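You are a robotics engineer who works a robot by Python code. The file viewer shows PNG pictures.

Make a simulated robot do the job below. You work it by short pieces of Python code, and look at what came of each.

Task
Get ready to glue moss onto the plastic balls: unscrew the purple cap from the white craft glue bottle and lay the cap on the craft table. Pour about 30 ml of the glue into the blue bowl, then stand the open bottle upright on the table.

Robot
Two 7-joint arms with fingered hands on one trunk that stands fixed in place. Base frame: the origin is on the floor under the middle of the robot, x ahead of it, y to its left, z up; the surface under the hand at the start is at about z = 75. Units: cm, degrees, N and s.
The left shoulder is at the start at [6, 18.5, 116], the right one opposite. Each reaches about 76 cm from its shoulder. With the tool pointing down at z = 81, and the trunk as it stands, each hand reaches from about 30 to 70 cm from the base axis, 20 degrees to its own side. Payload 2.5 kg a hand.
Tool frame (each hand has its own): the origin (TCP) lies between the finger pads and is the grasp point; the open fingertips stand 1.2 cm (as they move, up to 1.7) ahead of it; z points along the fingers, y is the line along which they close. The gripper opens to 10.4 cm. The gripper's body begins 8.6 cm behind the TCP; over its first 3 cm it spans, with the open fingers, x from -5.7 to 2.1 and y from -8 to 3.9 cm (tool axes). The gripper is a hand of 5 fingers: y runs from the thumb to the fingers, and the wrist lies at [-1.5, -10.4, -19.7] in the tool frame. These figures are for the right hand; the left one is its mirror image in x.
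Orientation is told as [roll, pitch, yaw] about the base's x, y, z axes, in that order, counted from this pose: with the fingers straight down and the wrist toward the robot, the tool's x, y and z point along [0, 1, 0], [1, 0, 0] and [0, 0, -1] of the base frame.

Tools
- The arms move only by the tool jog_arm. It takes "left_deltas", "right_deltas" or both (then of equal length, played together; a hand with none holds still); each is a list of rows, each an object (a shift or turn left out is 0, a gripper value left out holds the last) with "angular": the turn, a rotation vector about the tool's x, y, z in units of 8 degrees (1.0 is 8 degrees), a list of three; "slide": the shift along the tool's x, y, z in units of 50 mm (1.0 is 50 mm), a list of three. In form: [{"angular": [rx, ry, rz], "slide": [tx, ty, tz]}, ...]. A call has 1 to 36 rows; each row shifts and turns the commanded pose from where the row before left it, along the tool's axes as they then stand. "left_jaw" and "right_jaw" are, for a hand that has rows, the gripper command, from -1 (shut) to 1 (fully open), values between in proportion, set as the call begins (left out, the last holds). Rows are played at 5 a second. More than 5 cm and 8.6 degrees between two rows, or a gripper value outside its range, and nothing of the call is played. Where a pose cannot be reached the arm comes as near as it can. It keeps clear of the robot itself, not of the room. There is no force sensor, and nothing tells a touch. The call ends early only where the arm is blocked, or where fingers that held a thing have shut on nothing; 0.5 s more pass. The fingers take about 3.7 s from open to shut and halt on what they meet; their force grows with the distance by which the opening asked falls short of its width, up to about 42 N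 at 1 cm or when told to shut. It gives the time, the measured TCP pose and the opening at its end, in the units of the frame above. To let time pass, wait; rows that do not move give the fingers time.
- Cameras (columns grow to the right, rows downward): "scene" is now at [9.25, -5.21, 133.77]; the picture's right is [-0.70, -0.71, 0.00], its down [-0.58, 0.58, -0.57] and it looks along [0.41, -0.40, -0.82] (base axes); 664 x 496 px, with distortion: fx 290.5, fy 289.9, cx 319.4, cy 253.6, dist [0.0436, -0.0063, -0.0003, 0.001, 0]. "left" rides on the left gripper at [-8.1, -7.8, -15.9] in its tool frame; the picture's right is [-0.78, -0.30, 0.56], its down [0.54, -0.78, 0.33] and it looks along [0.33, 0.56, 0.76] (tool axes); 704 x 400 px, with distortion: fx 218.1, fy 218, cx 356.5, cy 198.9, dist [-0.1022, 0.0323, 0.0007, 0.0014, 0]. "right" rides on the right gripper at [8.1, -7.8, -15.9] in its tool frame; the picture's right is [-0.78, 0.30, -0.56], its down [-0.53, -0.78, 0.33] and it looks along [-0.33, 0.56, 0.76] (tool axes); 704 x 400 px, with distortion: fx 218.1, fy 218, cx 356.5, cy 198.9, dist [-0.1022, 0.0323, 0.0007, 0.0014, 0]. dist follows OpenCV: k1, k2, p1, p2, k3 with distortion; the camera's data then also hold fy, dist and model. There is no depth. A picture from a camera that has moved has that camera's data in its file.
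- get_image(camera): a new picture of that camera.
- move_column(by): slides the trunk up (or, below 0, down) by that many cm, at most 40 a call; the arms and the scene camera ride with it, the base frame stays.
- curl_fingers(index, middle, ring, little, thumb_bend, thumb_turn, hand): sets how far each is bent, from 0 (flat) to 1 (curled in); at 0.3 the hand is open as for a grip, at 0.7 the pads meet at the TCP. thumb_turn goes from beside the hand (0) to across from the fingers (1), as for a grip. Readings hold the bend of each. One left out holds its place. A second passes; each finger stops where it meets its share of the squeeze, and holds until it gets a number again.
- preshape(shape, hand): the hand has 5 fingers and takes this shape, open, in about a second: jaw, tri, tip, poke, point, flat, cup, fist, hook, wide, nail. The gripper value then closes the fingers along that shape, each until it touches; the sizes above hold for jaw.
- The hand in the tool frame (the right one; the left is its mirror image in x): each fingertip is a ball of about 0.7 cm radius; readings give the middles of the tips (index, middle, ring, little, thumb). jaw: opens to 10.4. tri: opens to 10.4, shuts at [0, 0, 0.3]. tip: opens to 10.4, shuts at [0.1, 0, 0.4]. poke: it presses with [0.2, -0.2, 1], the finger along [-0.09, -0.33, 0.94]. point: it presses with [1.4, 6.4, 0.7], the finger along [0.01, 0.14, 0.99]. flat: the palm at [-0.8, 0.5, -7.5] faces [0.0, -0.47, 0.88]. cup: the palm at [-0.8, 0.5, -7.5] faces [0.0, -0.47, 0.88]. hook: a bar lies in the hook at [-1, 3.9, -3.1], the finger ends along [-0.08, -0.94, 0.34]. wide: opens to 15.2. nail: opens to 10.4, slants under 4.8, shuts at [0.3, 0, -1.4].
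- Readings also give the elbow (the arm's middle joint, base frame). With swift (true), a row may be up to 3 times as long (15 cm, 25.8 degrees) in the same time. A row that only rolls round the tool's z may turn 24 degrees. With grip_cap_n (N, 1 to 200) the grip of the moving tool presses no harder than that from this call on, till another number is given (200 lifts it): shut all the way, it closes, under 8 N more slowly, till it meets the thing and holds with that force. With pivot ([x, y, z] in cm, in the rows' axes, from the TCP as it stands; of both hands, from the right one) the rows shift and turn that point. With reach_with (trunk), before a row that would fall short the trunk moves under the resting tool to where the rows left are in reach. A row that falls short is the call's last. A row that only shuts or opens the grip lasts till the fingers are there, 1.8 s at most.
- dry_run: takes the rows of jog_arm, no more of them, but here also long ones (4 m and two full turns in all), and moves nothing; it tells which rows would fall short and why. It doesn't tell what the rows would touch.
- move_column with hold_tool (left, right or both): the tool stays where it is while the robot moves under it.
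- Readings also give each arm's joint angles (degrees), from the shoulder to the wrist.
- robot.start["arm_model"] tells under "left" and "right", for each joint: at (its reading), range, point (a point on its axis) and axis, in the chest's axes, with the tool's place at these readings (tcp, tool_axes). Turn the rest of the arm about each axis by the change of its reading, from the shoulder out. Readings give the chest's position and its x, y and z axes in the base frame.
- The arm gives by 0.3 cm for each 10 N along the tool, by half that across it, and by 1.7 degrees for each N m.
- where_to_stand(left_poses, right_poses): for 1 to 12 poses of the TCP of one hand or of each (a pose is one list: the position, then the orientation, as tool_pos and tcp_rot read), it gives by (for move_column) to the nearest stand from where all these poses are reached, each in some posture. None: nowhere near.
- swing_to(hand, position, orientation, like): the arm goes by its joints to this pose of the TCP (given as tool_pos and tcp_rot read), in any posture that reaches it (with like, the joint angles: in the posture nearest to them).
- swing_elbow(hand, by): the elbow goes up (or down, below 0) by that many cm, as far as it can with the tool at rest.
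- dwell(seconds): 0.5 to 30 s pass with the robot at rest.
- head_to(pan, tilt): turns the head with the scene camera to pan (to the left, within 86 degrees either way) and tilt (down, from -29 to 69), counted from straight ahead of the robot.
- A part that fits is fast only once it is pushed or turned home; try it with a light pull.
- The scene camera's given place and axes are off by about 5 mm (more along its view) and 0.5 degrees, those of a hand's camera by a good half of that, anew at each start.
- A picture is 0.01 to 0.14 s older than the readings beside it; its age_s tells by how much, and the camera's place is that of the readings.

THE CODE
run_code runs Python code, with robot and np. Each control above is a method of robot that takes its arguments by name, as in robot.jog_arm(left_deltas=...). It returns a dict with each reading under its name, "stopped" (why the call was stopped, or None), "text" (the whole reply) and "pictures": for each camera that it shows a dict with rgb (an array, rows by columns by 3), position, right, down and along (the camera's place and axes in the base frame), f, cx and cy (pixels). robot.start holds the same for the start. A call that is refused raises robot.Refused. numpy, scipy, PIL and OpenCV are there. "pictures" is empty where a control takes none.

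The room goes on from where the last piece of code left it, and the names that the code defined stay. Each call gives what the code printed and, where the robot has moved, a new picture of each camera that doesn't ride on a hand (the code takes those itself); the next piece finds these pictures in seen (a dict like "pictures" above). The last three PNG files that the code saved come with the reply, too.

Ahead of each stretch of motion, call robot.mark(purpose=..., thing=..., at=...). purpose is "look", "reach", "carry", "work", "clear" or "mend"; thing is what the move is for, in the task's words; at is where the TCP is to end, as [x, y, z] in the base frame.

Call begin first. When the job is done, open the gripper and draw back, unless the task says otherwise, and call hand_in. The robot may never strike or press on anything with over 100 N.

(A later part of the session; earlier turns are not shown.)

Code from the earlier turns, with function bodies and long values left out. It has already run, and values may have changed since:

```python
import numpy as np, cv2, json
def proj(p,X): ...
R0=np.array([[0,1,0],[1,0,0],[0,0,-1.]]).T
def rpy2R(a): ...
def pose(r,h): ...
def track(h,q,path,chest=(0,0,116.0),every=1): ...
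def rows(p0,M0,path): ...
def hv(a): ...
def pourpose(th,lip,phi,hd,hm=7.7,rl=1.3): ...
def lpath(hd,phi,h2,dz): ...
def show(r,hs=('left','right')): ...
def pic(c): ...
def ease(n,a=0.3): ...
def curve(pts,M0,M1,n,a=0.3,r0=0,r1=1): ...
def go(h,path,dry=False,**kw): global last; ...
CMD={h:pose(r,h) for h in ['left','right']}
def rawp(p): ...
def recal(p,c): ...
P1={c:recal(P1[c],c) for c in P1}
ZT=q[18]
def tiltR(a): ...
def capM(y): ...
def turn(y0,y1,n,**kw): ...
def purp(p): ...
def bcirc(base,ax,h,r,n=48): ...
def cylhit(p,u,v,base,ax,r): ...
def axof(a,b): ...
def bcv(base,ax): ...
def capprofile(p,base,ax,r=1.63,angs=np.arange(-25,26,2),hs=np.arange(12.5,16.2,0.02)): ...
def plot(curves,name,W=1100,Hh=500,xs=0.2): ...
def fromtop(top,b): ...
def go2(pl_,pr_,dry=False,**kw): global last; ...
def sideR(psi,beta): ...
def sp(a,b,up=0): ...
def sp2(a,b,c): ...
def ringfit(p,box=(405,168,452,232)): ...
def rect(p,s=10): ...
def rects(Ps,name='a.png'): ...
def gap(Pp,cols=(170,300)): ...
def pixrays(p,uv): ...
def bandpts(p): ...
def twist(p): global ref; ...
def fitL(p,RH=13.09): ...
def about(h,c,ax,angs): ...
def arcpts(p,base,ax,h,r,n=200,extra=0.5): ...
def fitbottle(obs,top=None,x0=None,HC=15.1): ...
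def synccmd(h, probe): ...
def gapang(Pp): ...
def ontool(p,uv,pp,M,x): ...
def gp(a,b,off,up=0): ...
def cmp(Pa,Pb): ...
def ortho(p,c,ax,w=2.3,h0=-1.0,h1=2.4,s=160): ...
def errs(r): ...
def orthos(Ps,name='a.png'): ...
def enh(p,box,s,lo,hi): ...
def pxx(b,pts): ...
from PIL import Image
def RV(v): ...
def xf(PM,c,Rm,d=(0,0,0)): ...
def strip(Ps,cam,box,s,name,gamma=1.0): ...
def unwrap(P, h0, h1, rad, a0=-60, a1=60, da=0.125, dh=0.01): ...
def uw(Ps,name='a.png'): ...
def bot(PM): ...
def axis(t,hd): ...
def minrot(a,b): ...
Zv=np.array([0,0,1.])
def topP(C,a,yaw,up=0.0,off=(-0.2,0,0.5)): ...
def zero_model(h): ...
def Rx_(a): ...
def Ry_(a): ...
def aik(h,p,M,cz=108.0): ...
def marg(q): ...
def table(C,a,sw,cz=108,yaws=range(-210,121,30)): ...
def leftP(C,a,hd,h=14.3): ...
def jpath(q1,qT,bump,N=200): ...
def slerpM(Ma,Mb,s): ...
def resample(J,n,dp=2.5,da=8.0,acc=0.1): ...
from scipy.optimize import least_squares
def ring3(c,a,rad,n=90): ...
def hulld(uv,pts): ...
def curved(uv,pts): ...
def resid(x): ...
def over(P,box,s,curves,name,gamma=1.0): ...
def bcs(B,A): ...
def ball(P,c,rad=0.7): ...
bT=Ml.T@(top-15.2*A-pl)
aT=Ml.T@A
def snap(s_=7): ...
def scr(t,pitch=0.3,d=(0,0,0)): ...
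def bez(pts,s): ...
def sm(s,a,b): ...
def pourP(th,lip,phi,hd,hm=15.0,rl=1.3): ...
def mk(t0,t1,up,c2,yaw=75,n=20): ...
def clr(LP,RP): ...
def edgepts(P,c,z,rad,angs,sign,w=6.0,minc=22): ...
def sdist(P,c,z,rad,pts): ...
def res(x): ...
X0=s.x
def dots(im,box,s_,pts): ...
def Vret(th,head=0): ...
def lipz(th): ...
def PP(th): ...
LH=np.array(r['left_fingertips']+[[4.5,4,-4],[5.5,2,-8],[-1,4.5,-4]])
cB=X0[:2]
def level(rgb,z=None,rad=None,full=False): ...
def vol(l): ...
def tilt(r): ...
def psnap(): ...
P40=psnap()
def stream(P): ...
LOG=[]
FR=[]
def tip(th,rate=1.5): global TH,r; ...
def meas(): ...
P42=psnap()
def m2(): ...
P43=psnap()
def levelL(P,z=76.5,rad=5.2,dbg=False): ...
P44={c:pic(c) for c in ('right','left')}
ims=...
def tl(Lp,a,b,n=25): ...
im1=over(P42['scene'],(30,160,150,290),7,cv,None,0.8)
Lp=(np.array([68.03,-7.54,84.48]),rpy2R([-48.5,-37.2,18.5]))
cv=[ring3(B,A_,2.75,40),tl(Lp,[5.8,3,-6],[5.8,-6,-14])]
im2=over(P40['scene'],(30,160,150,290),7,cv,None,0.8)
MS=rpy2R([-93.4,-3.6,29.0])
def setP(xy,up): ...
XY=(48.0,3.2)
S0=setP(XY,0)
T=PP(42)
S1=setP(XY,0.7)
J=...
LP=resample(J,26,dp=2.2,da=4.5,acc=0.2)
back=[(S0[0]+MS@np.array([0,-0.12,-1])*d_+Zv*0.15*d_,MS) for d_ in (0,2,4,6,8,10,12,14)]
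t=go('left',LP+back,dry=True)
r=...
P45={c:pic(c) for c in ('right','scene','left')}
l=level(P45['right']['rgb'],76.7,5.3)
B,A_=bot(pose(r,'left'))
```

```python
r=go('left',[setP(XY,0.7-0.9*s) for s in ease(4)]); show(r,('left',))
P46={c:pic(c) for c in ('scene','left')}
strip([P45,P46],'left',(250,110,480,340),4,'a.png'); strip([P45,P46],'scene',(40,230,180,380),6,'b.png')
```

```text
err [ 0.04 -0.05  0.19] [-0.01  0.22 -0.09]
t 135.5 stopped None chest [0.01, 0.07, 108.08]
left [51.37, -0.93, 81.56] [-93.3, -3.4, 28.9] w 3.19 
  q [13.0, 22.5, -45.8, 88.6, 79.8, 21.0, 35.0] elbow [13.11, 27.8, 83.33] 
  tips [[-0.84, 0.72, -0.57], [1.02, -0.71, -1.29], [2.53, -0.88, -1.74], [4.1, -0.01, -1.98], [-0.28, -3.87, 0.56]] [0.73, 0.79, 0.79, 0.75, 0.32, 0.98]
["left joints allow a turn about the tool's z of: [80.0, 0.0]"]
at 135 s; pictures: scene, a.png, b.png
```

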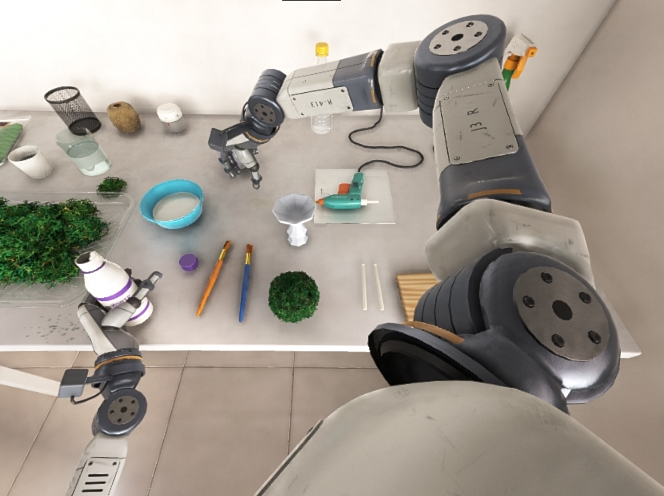

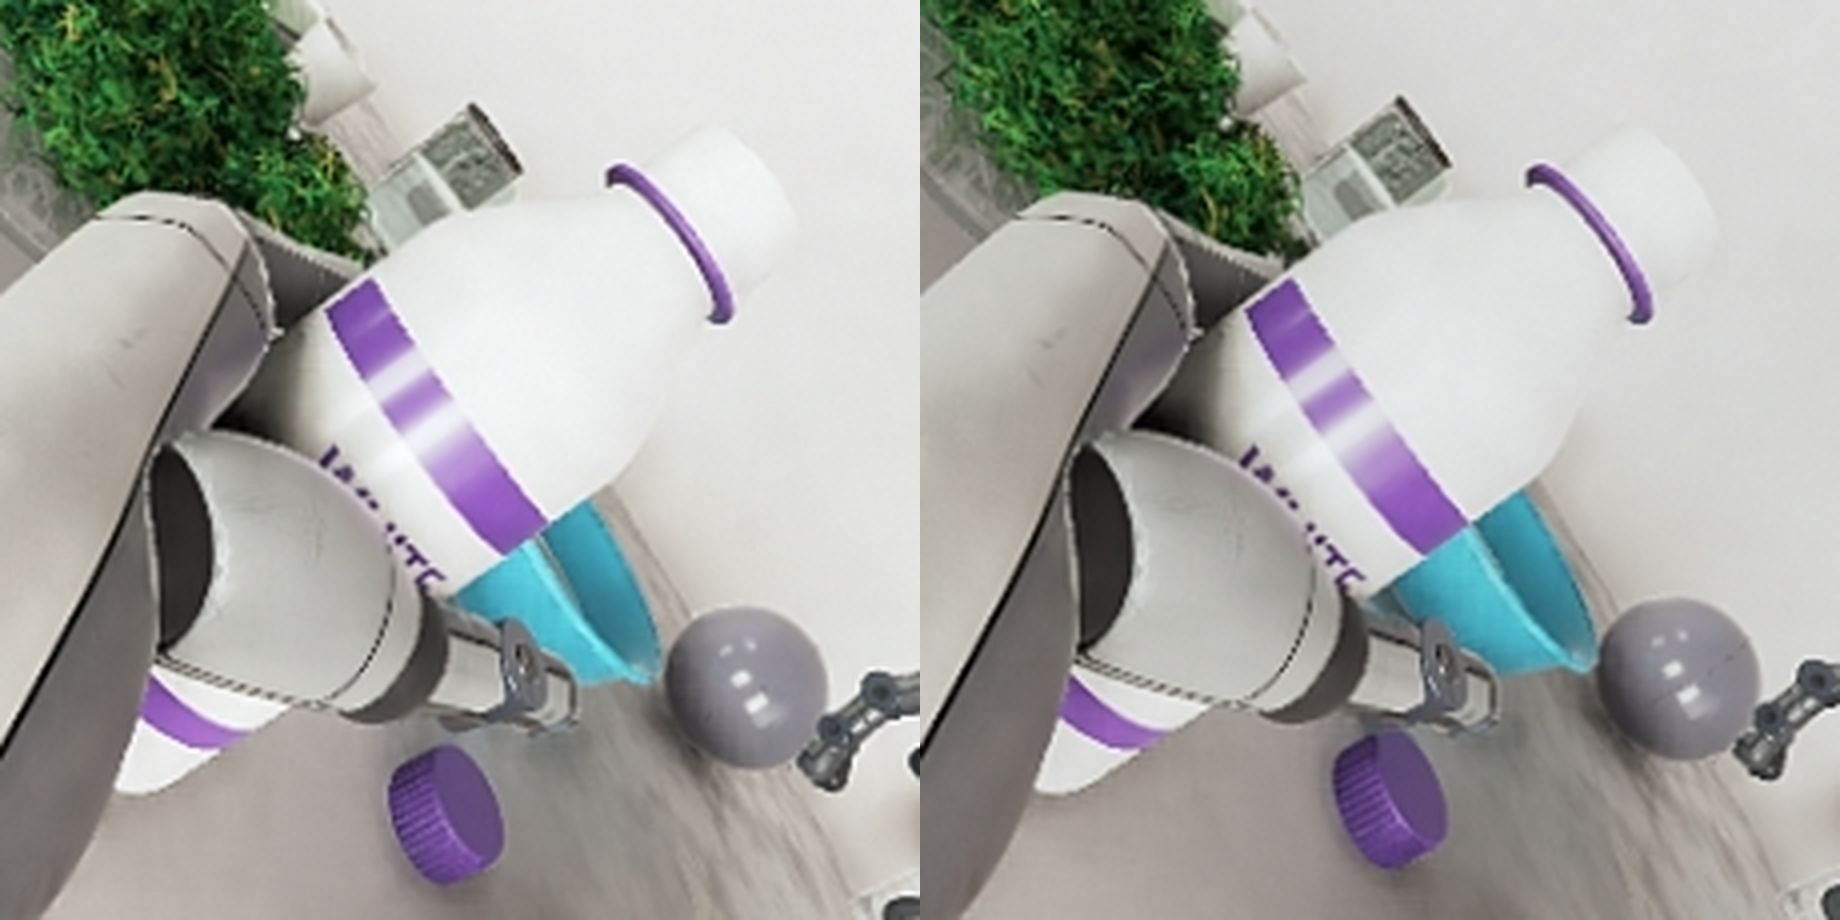

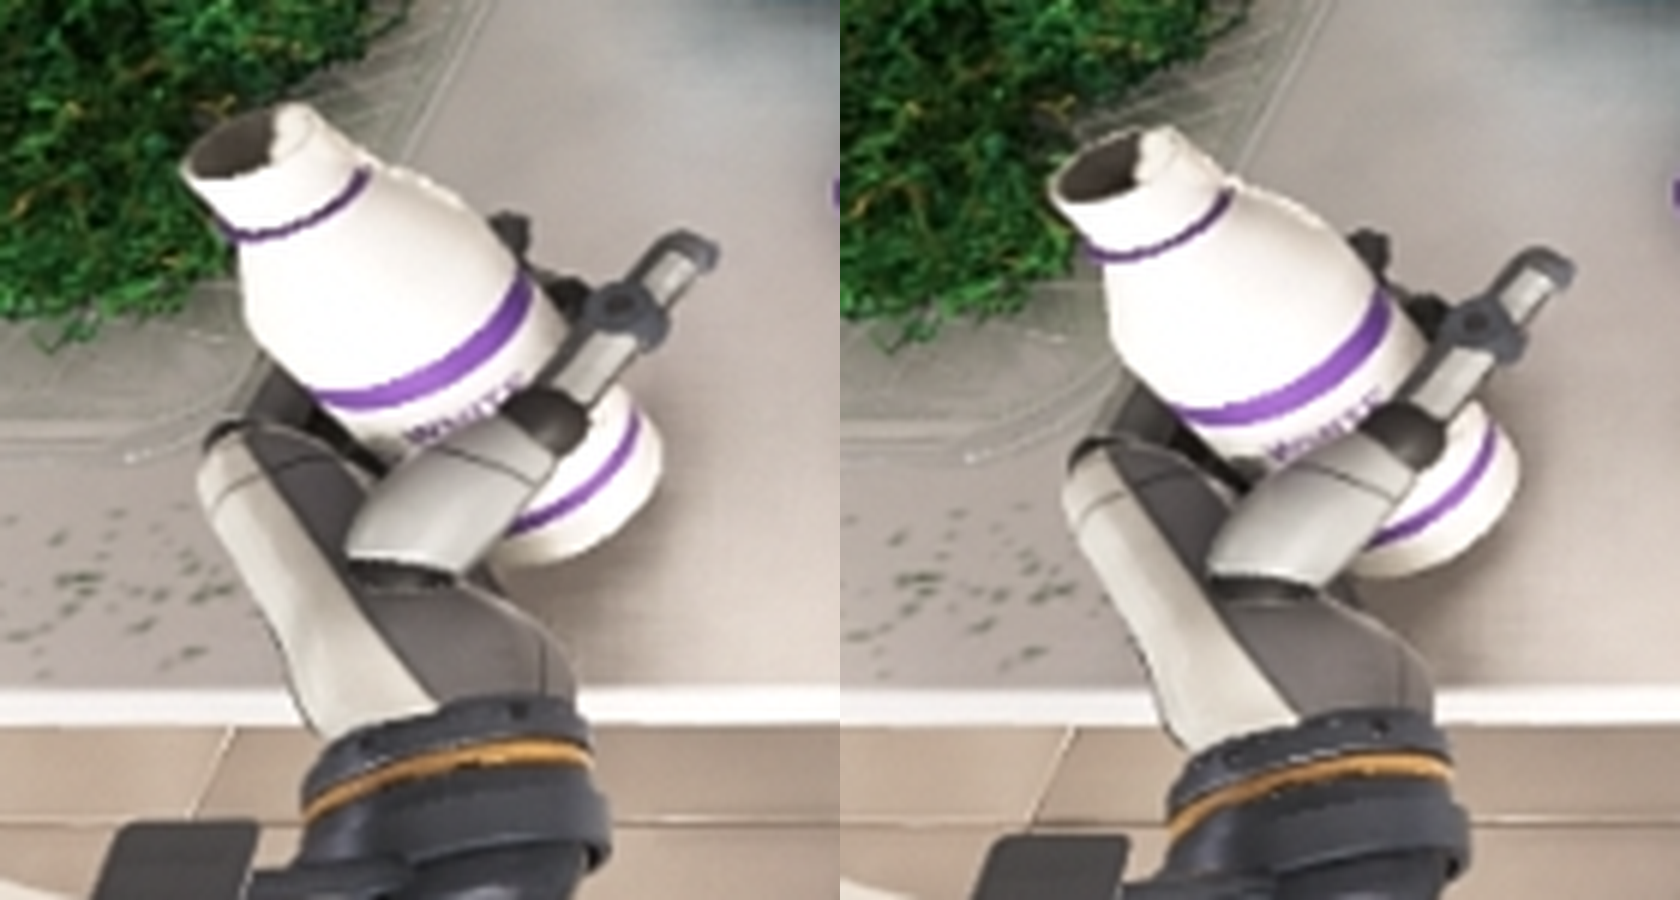

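```python
END=S0[0]+MS@np.array([0,-1.7,-14])+Zv*3
robot.mark(purpose='clear',thing='open white craft glue bottle',at=[float(v) for v in END])
r=robot.curl_fingers(index=0.52,middle=0.52,ring=0.52,little=0.52,thumb_bend=0.2,hand='left'); show(r,('left',)); errs(r)
P47={c:pic(c) for c in ('scene','left')}
strip([P46,P47],'left',(250,110,480,340),4,'a.png'); strip([P46,P47],'scene',(40,230,180,380),6,'b.png')
```

```text
t 136.8 stopped None chest [0.0, 0.07, 108.08]
left [51.33, -0.96, 81.55] [-93.2, -3.4, 28.9] w 6.84 
  q [12.8, 22.4, -45.6, 88.8, 80.1, 20.8, 34.4] elbow [12.98, 27.32, 83.39] 
  tips [[-0.85, 3.35, -0.03], [1.04, 2.91, 0.31], [2.73, 3.0, 0.04], [4.62, 3.08, -1.17], [0.97, -5.0, 0.33]] [0.52, 0.52, 0.53, 0.53, 0.33, 1.0]
err left [-0.   -0.08  0.18] [ 0.08  0.27 -0.09]
err right [-0.39  0.12  0.21] [-0.04  0.3  -0.6 ]
at 137 s; pictures: scene, a.png, b.png
```

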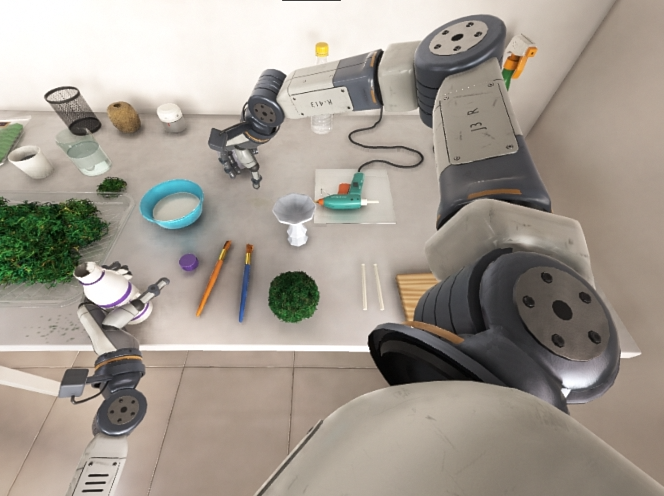

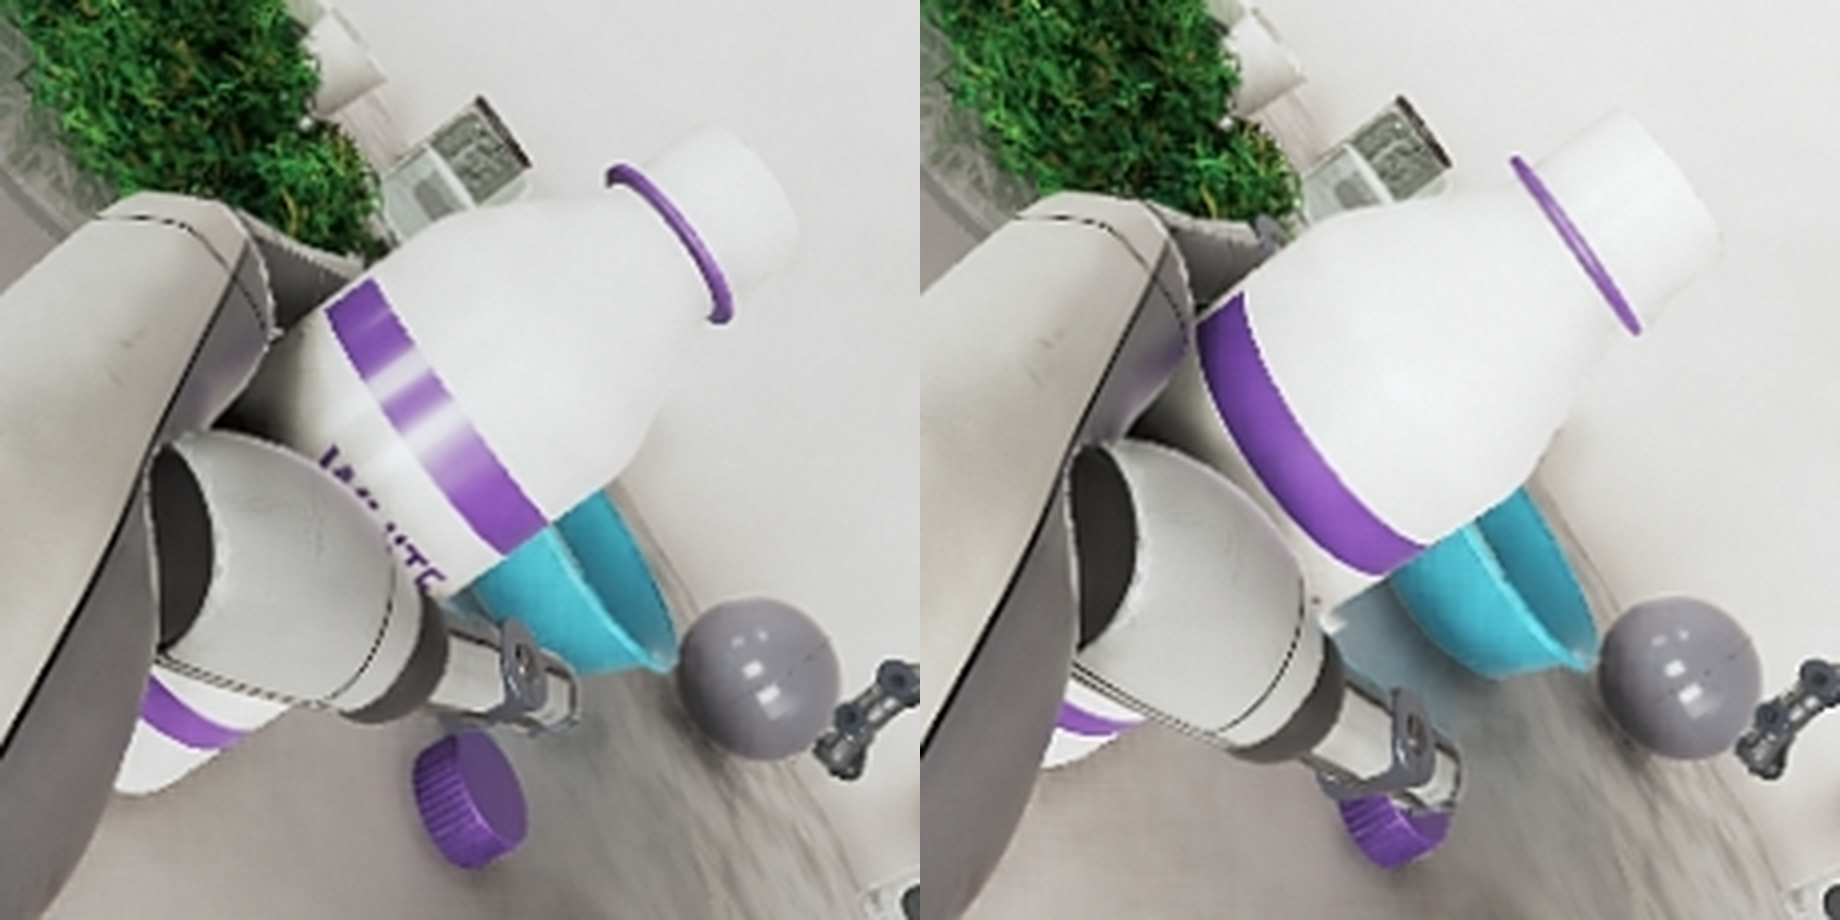

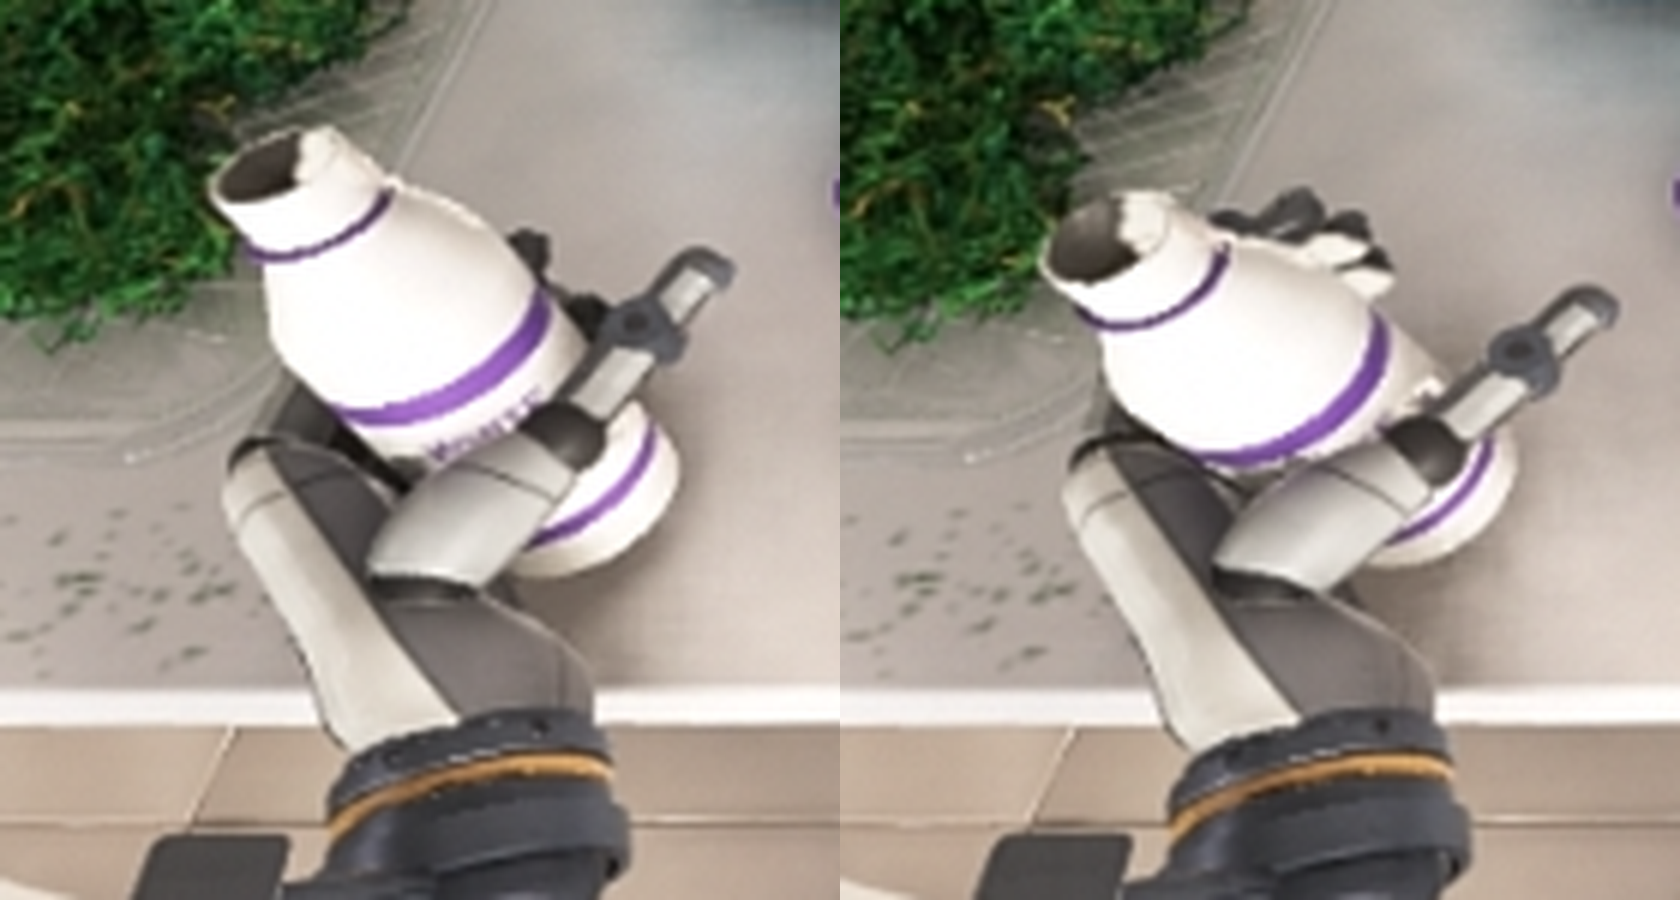

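```python
P48={c:pic(c) for c in ('scene','left')}
lb=((250,110),4); sb=((40,230),6)
Lc,Sc=P47['left'],P47['scene']
sh=lambda pts,dx:[(u-dx,v) for u,v in pts]
obs=[(Lc,13.09,1.65,pxx(lb,sh([(1515,160),(1560,215),(1605,280),(1637,330)],920))),
(Lc,8.64,2.75,pxx(lb,sh([(1243,295),(1270,380),(1330,475),(1390,532),(1425,547)],920))),
(Lc,7.8,2.75,pxx(lb,sh([(1200,325),(1225,420),(1290,515),(1345,565),(1383,575)],920))),
(Sc,13.09,1.65,pxx(sb,sh([(1080,315),(1130,327),(1190,300),(1225,250)],840))),
(Sc,8.22,2.75,pxx(sb,sh([(1220,460),(1290,440),(1355,390),(1380,320)],840))),
(Sc,2.1,2.75,pxx(sb,sh([(1395,540),(1445,510),(1488,445)],840)))]
def rs(x):
    A=np.array([x[3],x[4],1]); A/=np.linalg.norm(A)
    return np.concatenate([curved(np.array(proj(P,ring3(x[:3]+h*A,A,rad))),pts) for P,h,rad,pts in obs])
s=least_squares(rs,[48,3.2,75,0.03,0]); x=s.x; A=np.array([x[3],x[4],1]); A/=np.linalg.norm(A); print(x.round(3),np.sqrt(np.mean(s.fun**2)),np.degrees(np.arccos(A[2])))
pl,Ml=pose(r,'left'); print([(Ml.T@(x[:3]+h*A-pl)).round(2) for h in (0,3,6,9)])
strip([P47,P48],'left',(250,110,480,340),4,'a.png'); strip([P47,P48],'scene',(40,230,180,380),6,'b.png')
```

```text
[48.85  3.18 74.87  0.   -0.  ] 0.7039356885633786 0.03427720444428709
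[array([ 6.38, -0.57, -5.19]), array([ 3.39, -0.39, -5.02]), array([ 0.4 , -0.21, -4.85]), array([-2.59, -0.03, -4.68])]
at 137 s; pictures: a.png, b.png
```

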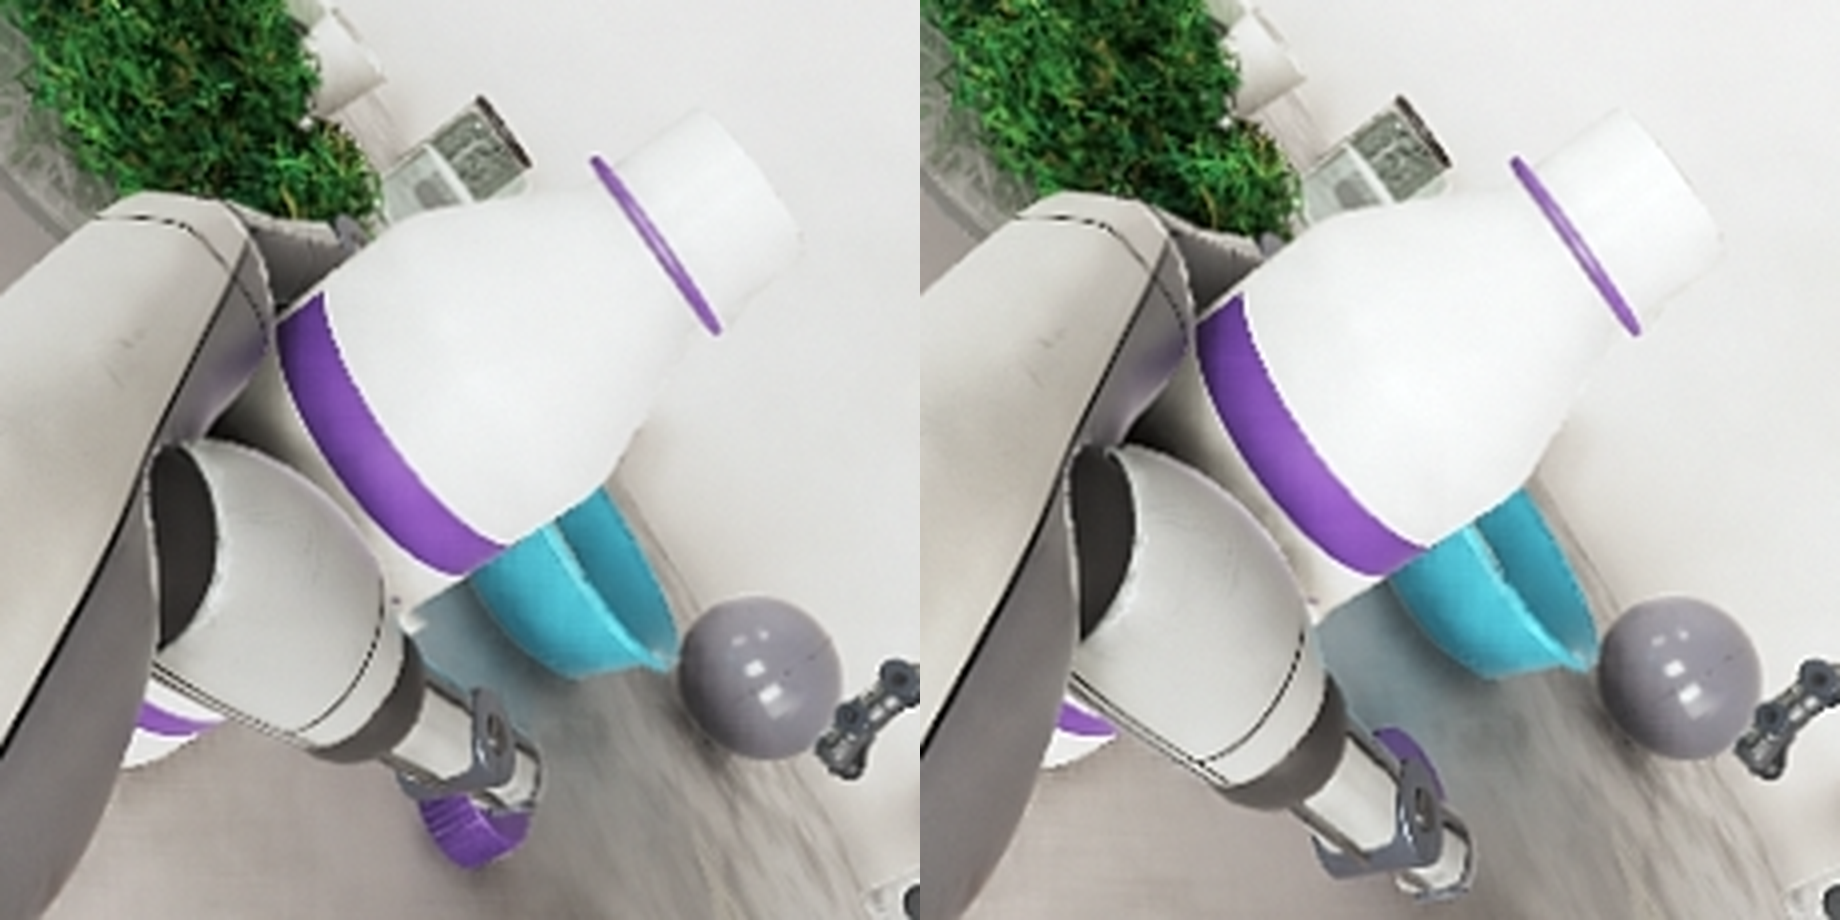

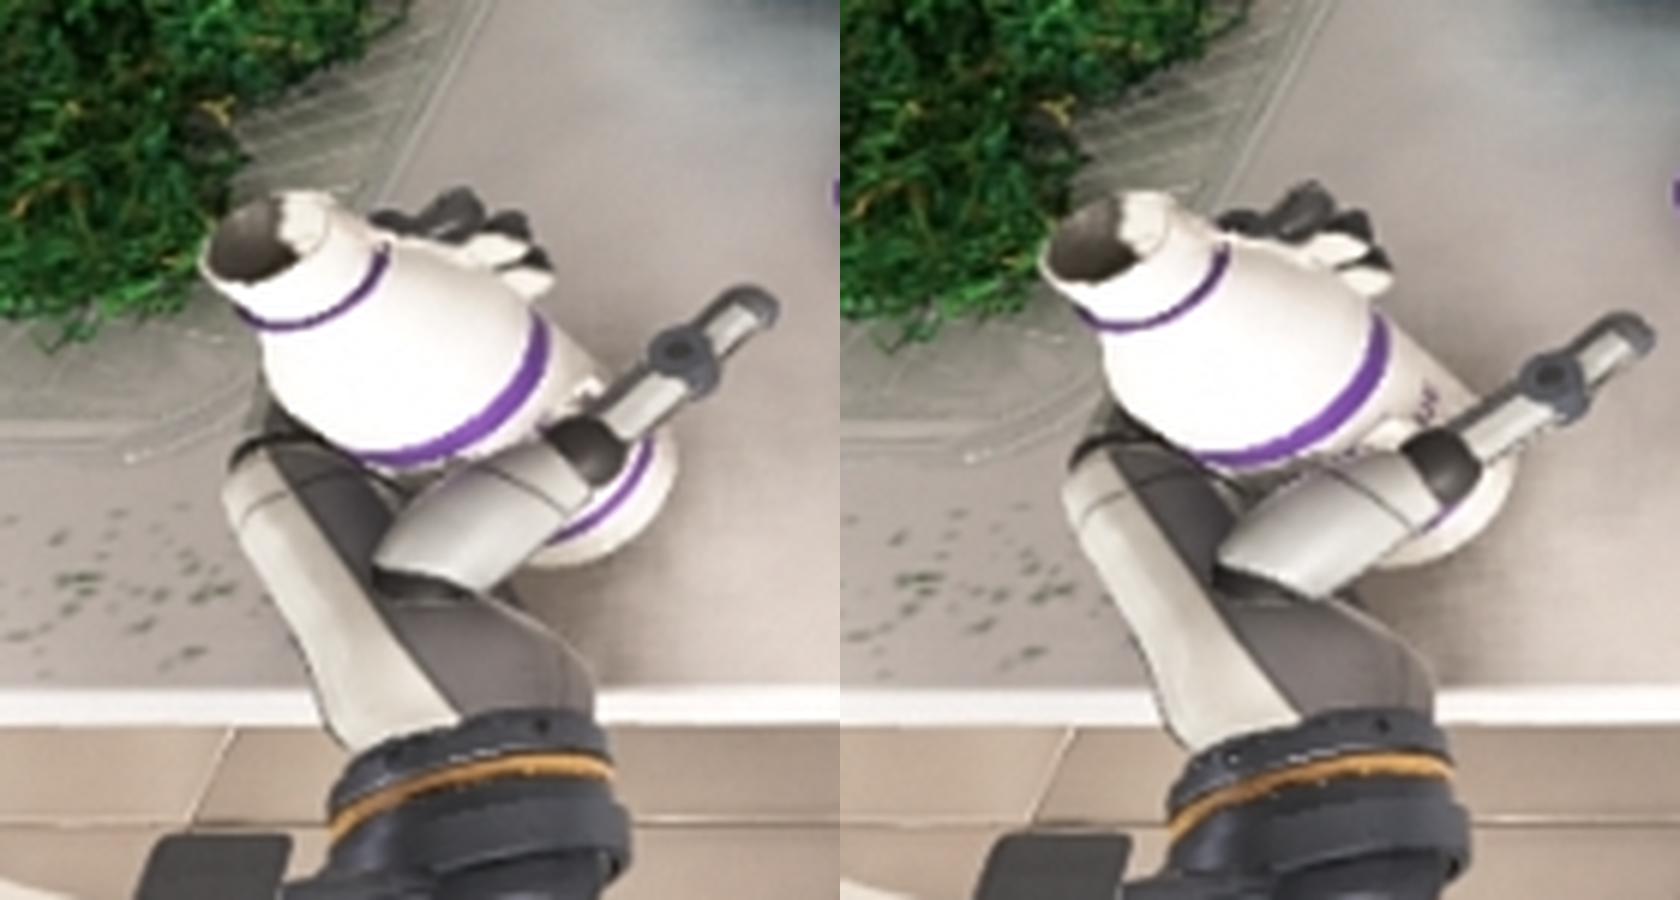

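```python
L1=CMD['left']; R1=CMD['right']
ss=np.array([0.005,0.02,0.045,0.08,0.12,0.17,0.24,0.33,0.44,0.56,0.68,0.79,0.88,0.95,0.99,1.0])
LP=[(bez([L1[0],L1[0]+MS@[0,-1.0,-5]+Zv*0.9,L1[0]+MS@[0,-0.6,-11]+Zv*2.5,L1[0]+MS@[0,-1.2,-17]+Zv*7],s),MS) for s in ss]
RP=[(R1[0]+np.array([-4,-1,11])*s,slerpM(R1[1],R0,s)) for s in ease(16)]
t=go2(LP,RP,dry=True); print(t)
if t.startswith('every'):
    robot.mark(purpose='clear',thing='open white craft glue bottle',at=[float(v) for v in LP[-1][0]])
    r=go2(LP,RP,left_jaw=1,right_jaw=1); show(r)
P49={c:pic(c) for c in ('scene','left','right')}
Image.fromarray(P49['right']['rgb']).resize((1408,800),Image.LANCZOS).save('r.png')
Image.fromarray(P49['left']['rgb']).resize((1408,800),Image.LANCZOS).save('l.png')
strip([P1,P49],'scene',(0,80,330,370),3,'b.png')
```

```text
every row is in reach
left fingertips at the last pose, as now bent (base frame): [[44.9, 14.7, 88.2], [45.1, 14.6, 86.4], [45.1, 14.9, 84.8], [44.7, 15.9, 83.0], [36.6, 10.4, 85.8]]
right fingertips at the last pose, as now bent (base frame): [[55.6, -29.0, 93.7], [55.7, -30.8, 93.7], [51.8, -32.3, 99.6], [51.7, -33.4, 100.3], [49.3, -29.8, 93.9]]
err left [-0.03  0.05 -0.01] [-0.17 -0.1   0.09]
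err right [-0.49  0.22  0.1 ] [ 0.   0.2 -0.8]
t 140.9 stopped None chest [0.14, -0.02, 108.11]
left [42.08, 13.47, 87.27] [-93.6, -3.6, 29.1] w 9.78 
  q [-9.8, 59.9, -34.0, 118.0, 81.4, 30.1, 50.3] elbow [5.15, 41.33, 93.41] 
  tips [[-0.58, 5.81, 0.31], [1.07, 5.88, 0.35], [2.76, 6.03, -0.02], [4.32, 5.64, -1.96], [-0.03, -5.91, 0.05]] [0.3, 0.3, 0.3, 0.3, 0.35, 0.97]
right [52.51, -29.78, 94.1] [0.0, 0.2, -0.8] w 9.69 
  q [121.1, 63.0, -119.3, 95.1, -97.0, 56.3, -144.4] elbow [18.09, -41.8, 114.32] 
  tips [[0.97, 5.78, 0.36], [-0.96, 5.89, 0.37], [-2.45, -0.78, -5.55], [-3.6, -0.79, -6.18], [-0.04, -5.96, 0.13]] [0.3, 0.3, 0.95, 0.96, 0.34, 0.97]
["left joints allow a turn about the tool's z of: [280.0, -50.0]", "right joints allow a turn about the tool's z of: [130.0, -10.0]"]
at 141 s; pictures: scene, r.png, l.png, b.png
```

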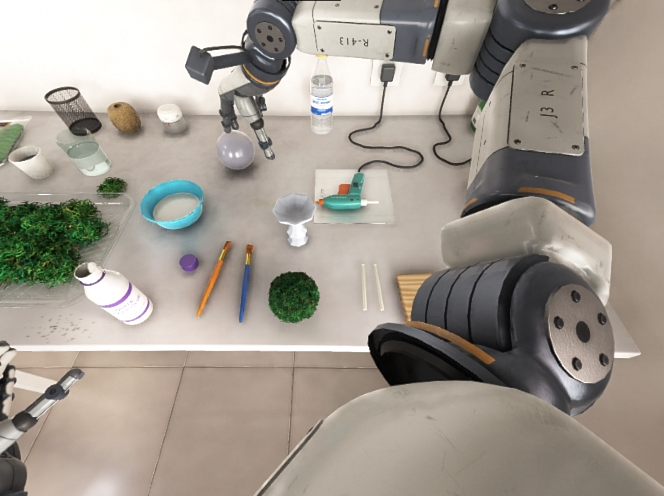

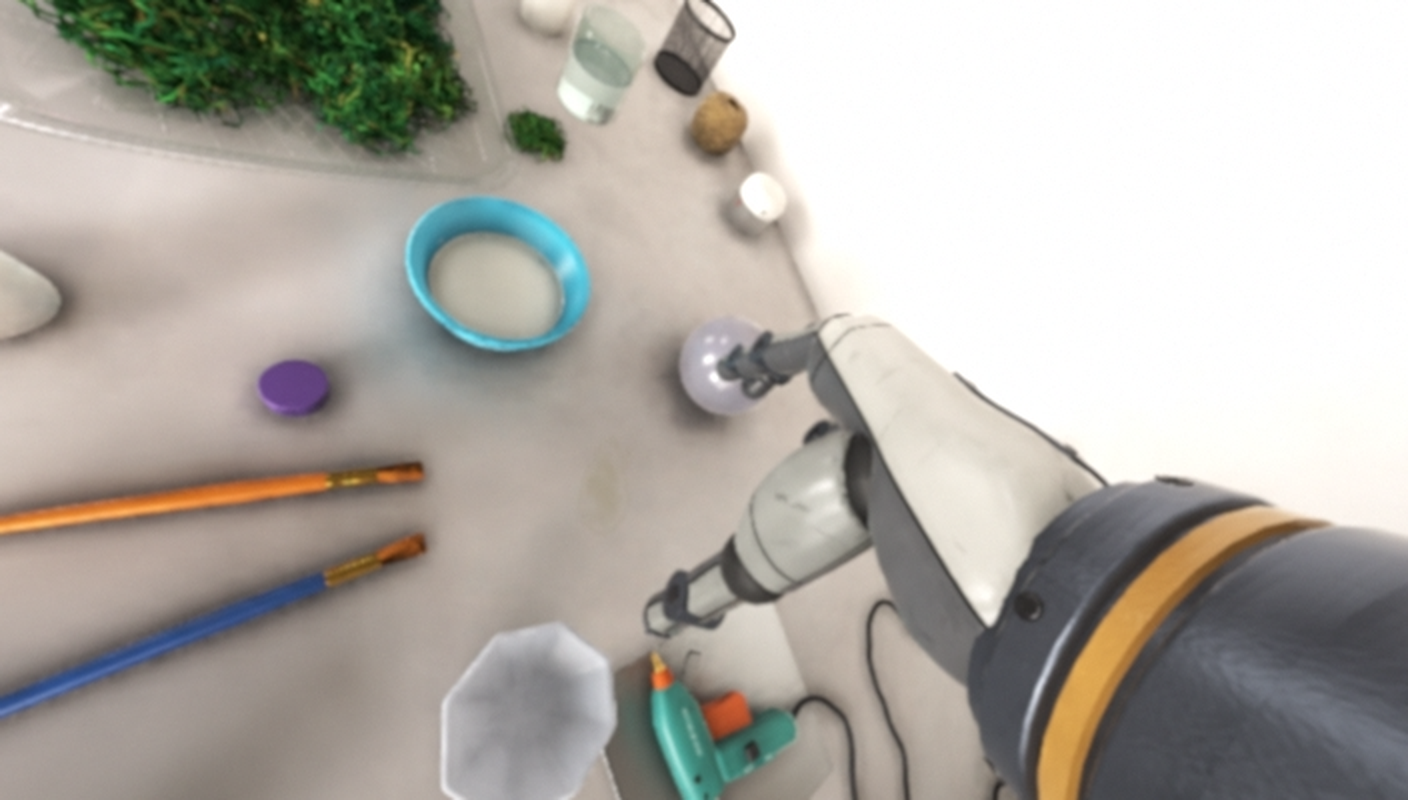

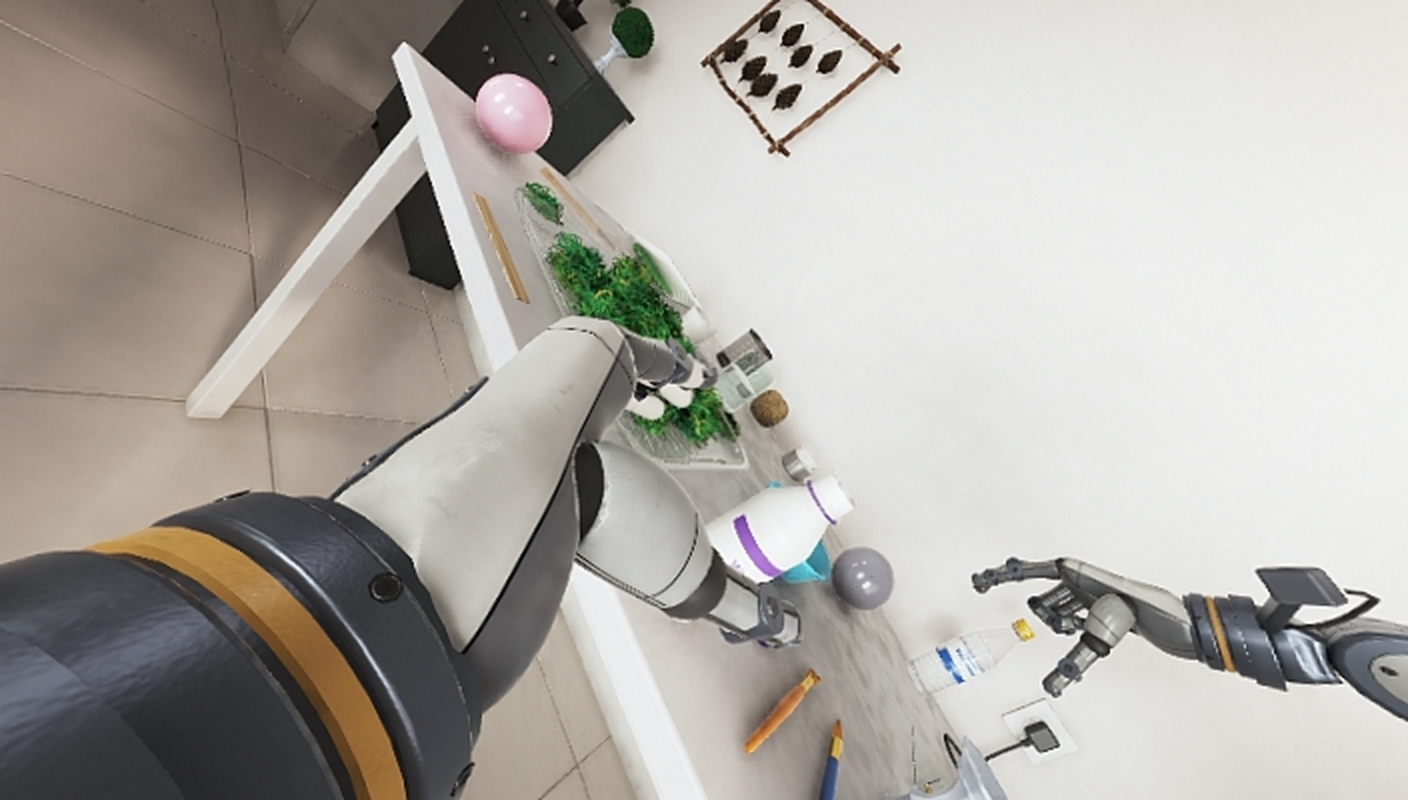

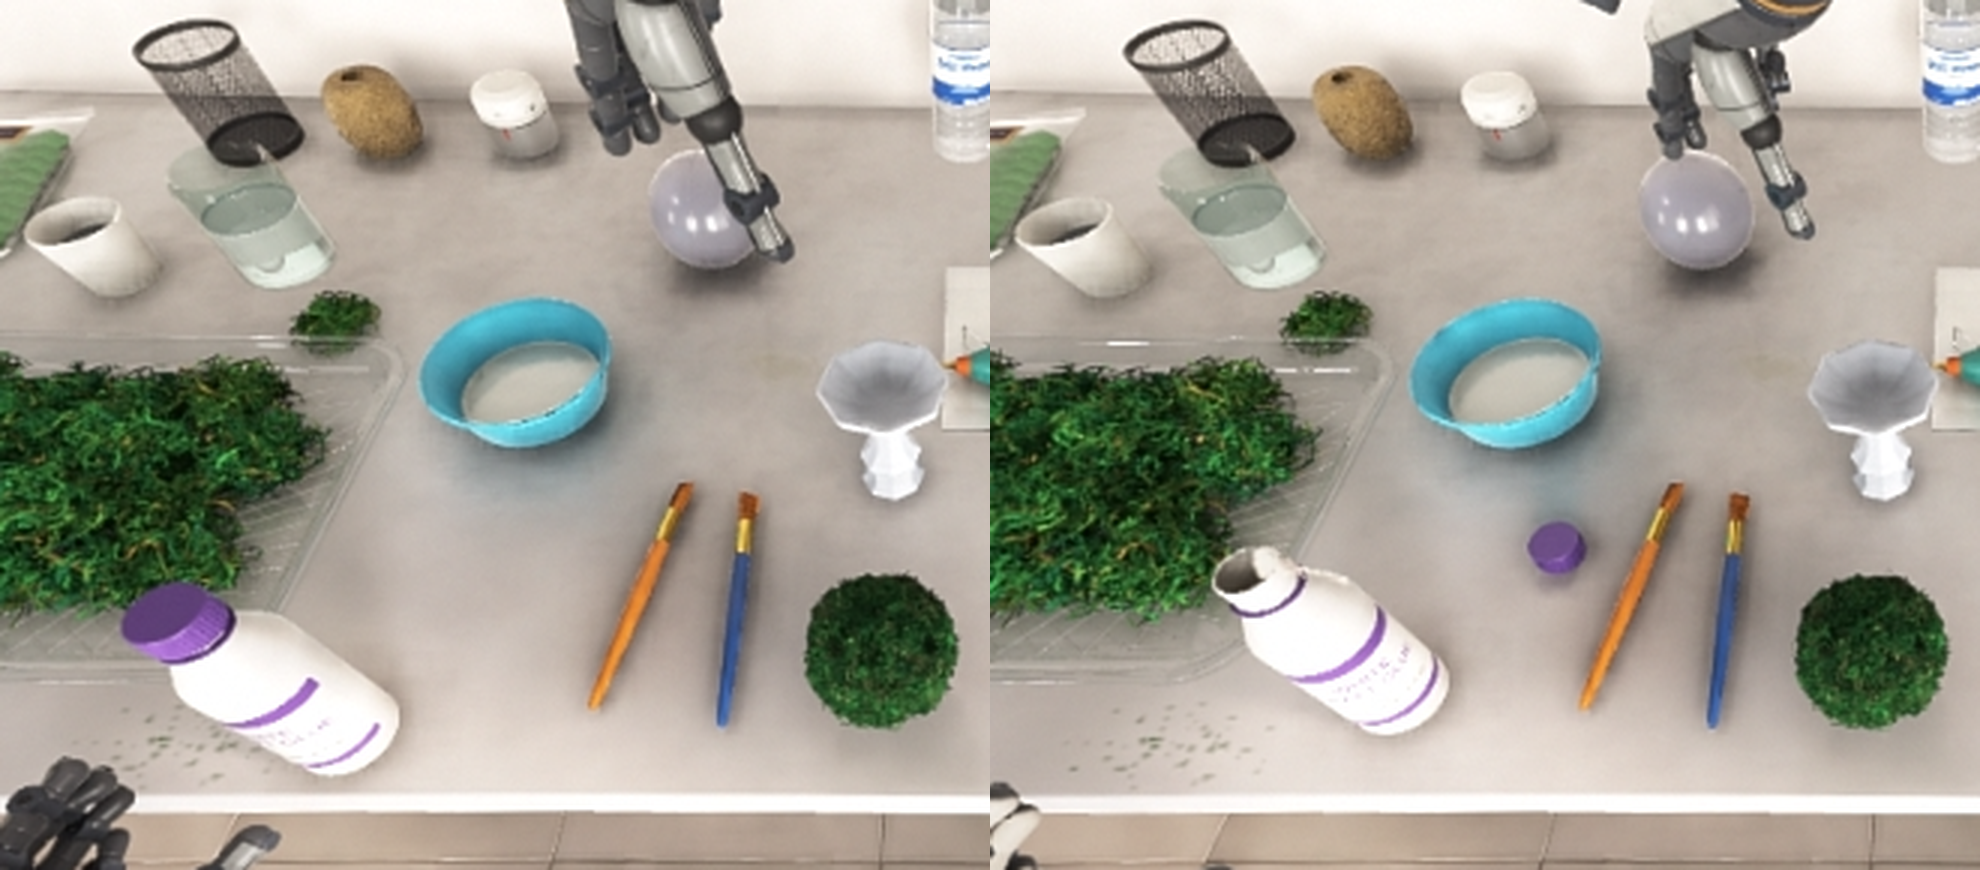

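```python
P50={c:pic(c) for c in ('scene','left','right')}
over(P50['scene'],(0,170,230,460),4,[],'a.png',1.5); over(P50['left'],(280,150,440,340),5,[],'b.png',1.3); over(P50['right'],(0,30,320,230),4,[],'c.png',1.5);
```

```text
at 143 s; pictures: a.png, b.png, c.png
```

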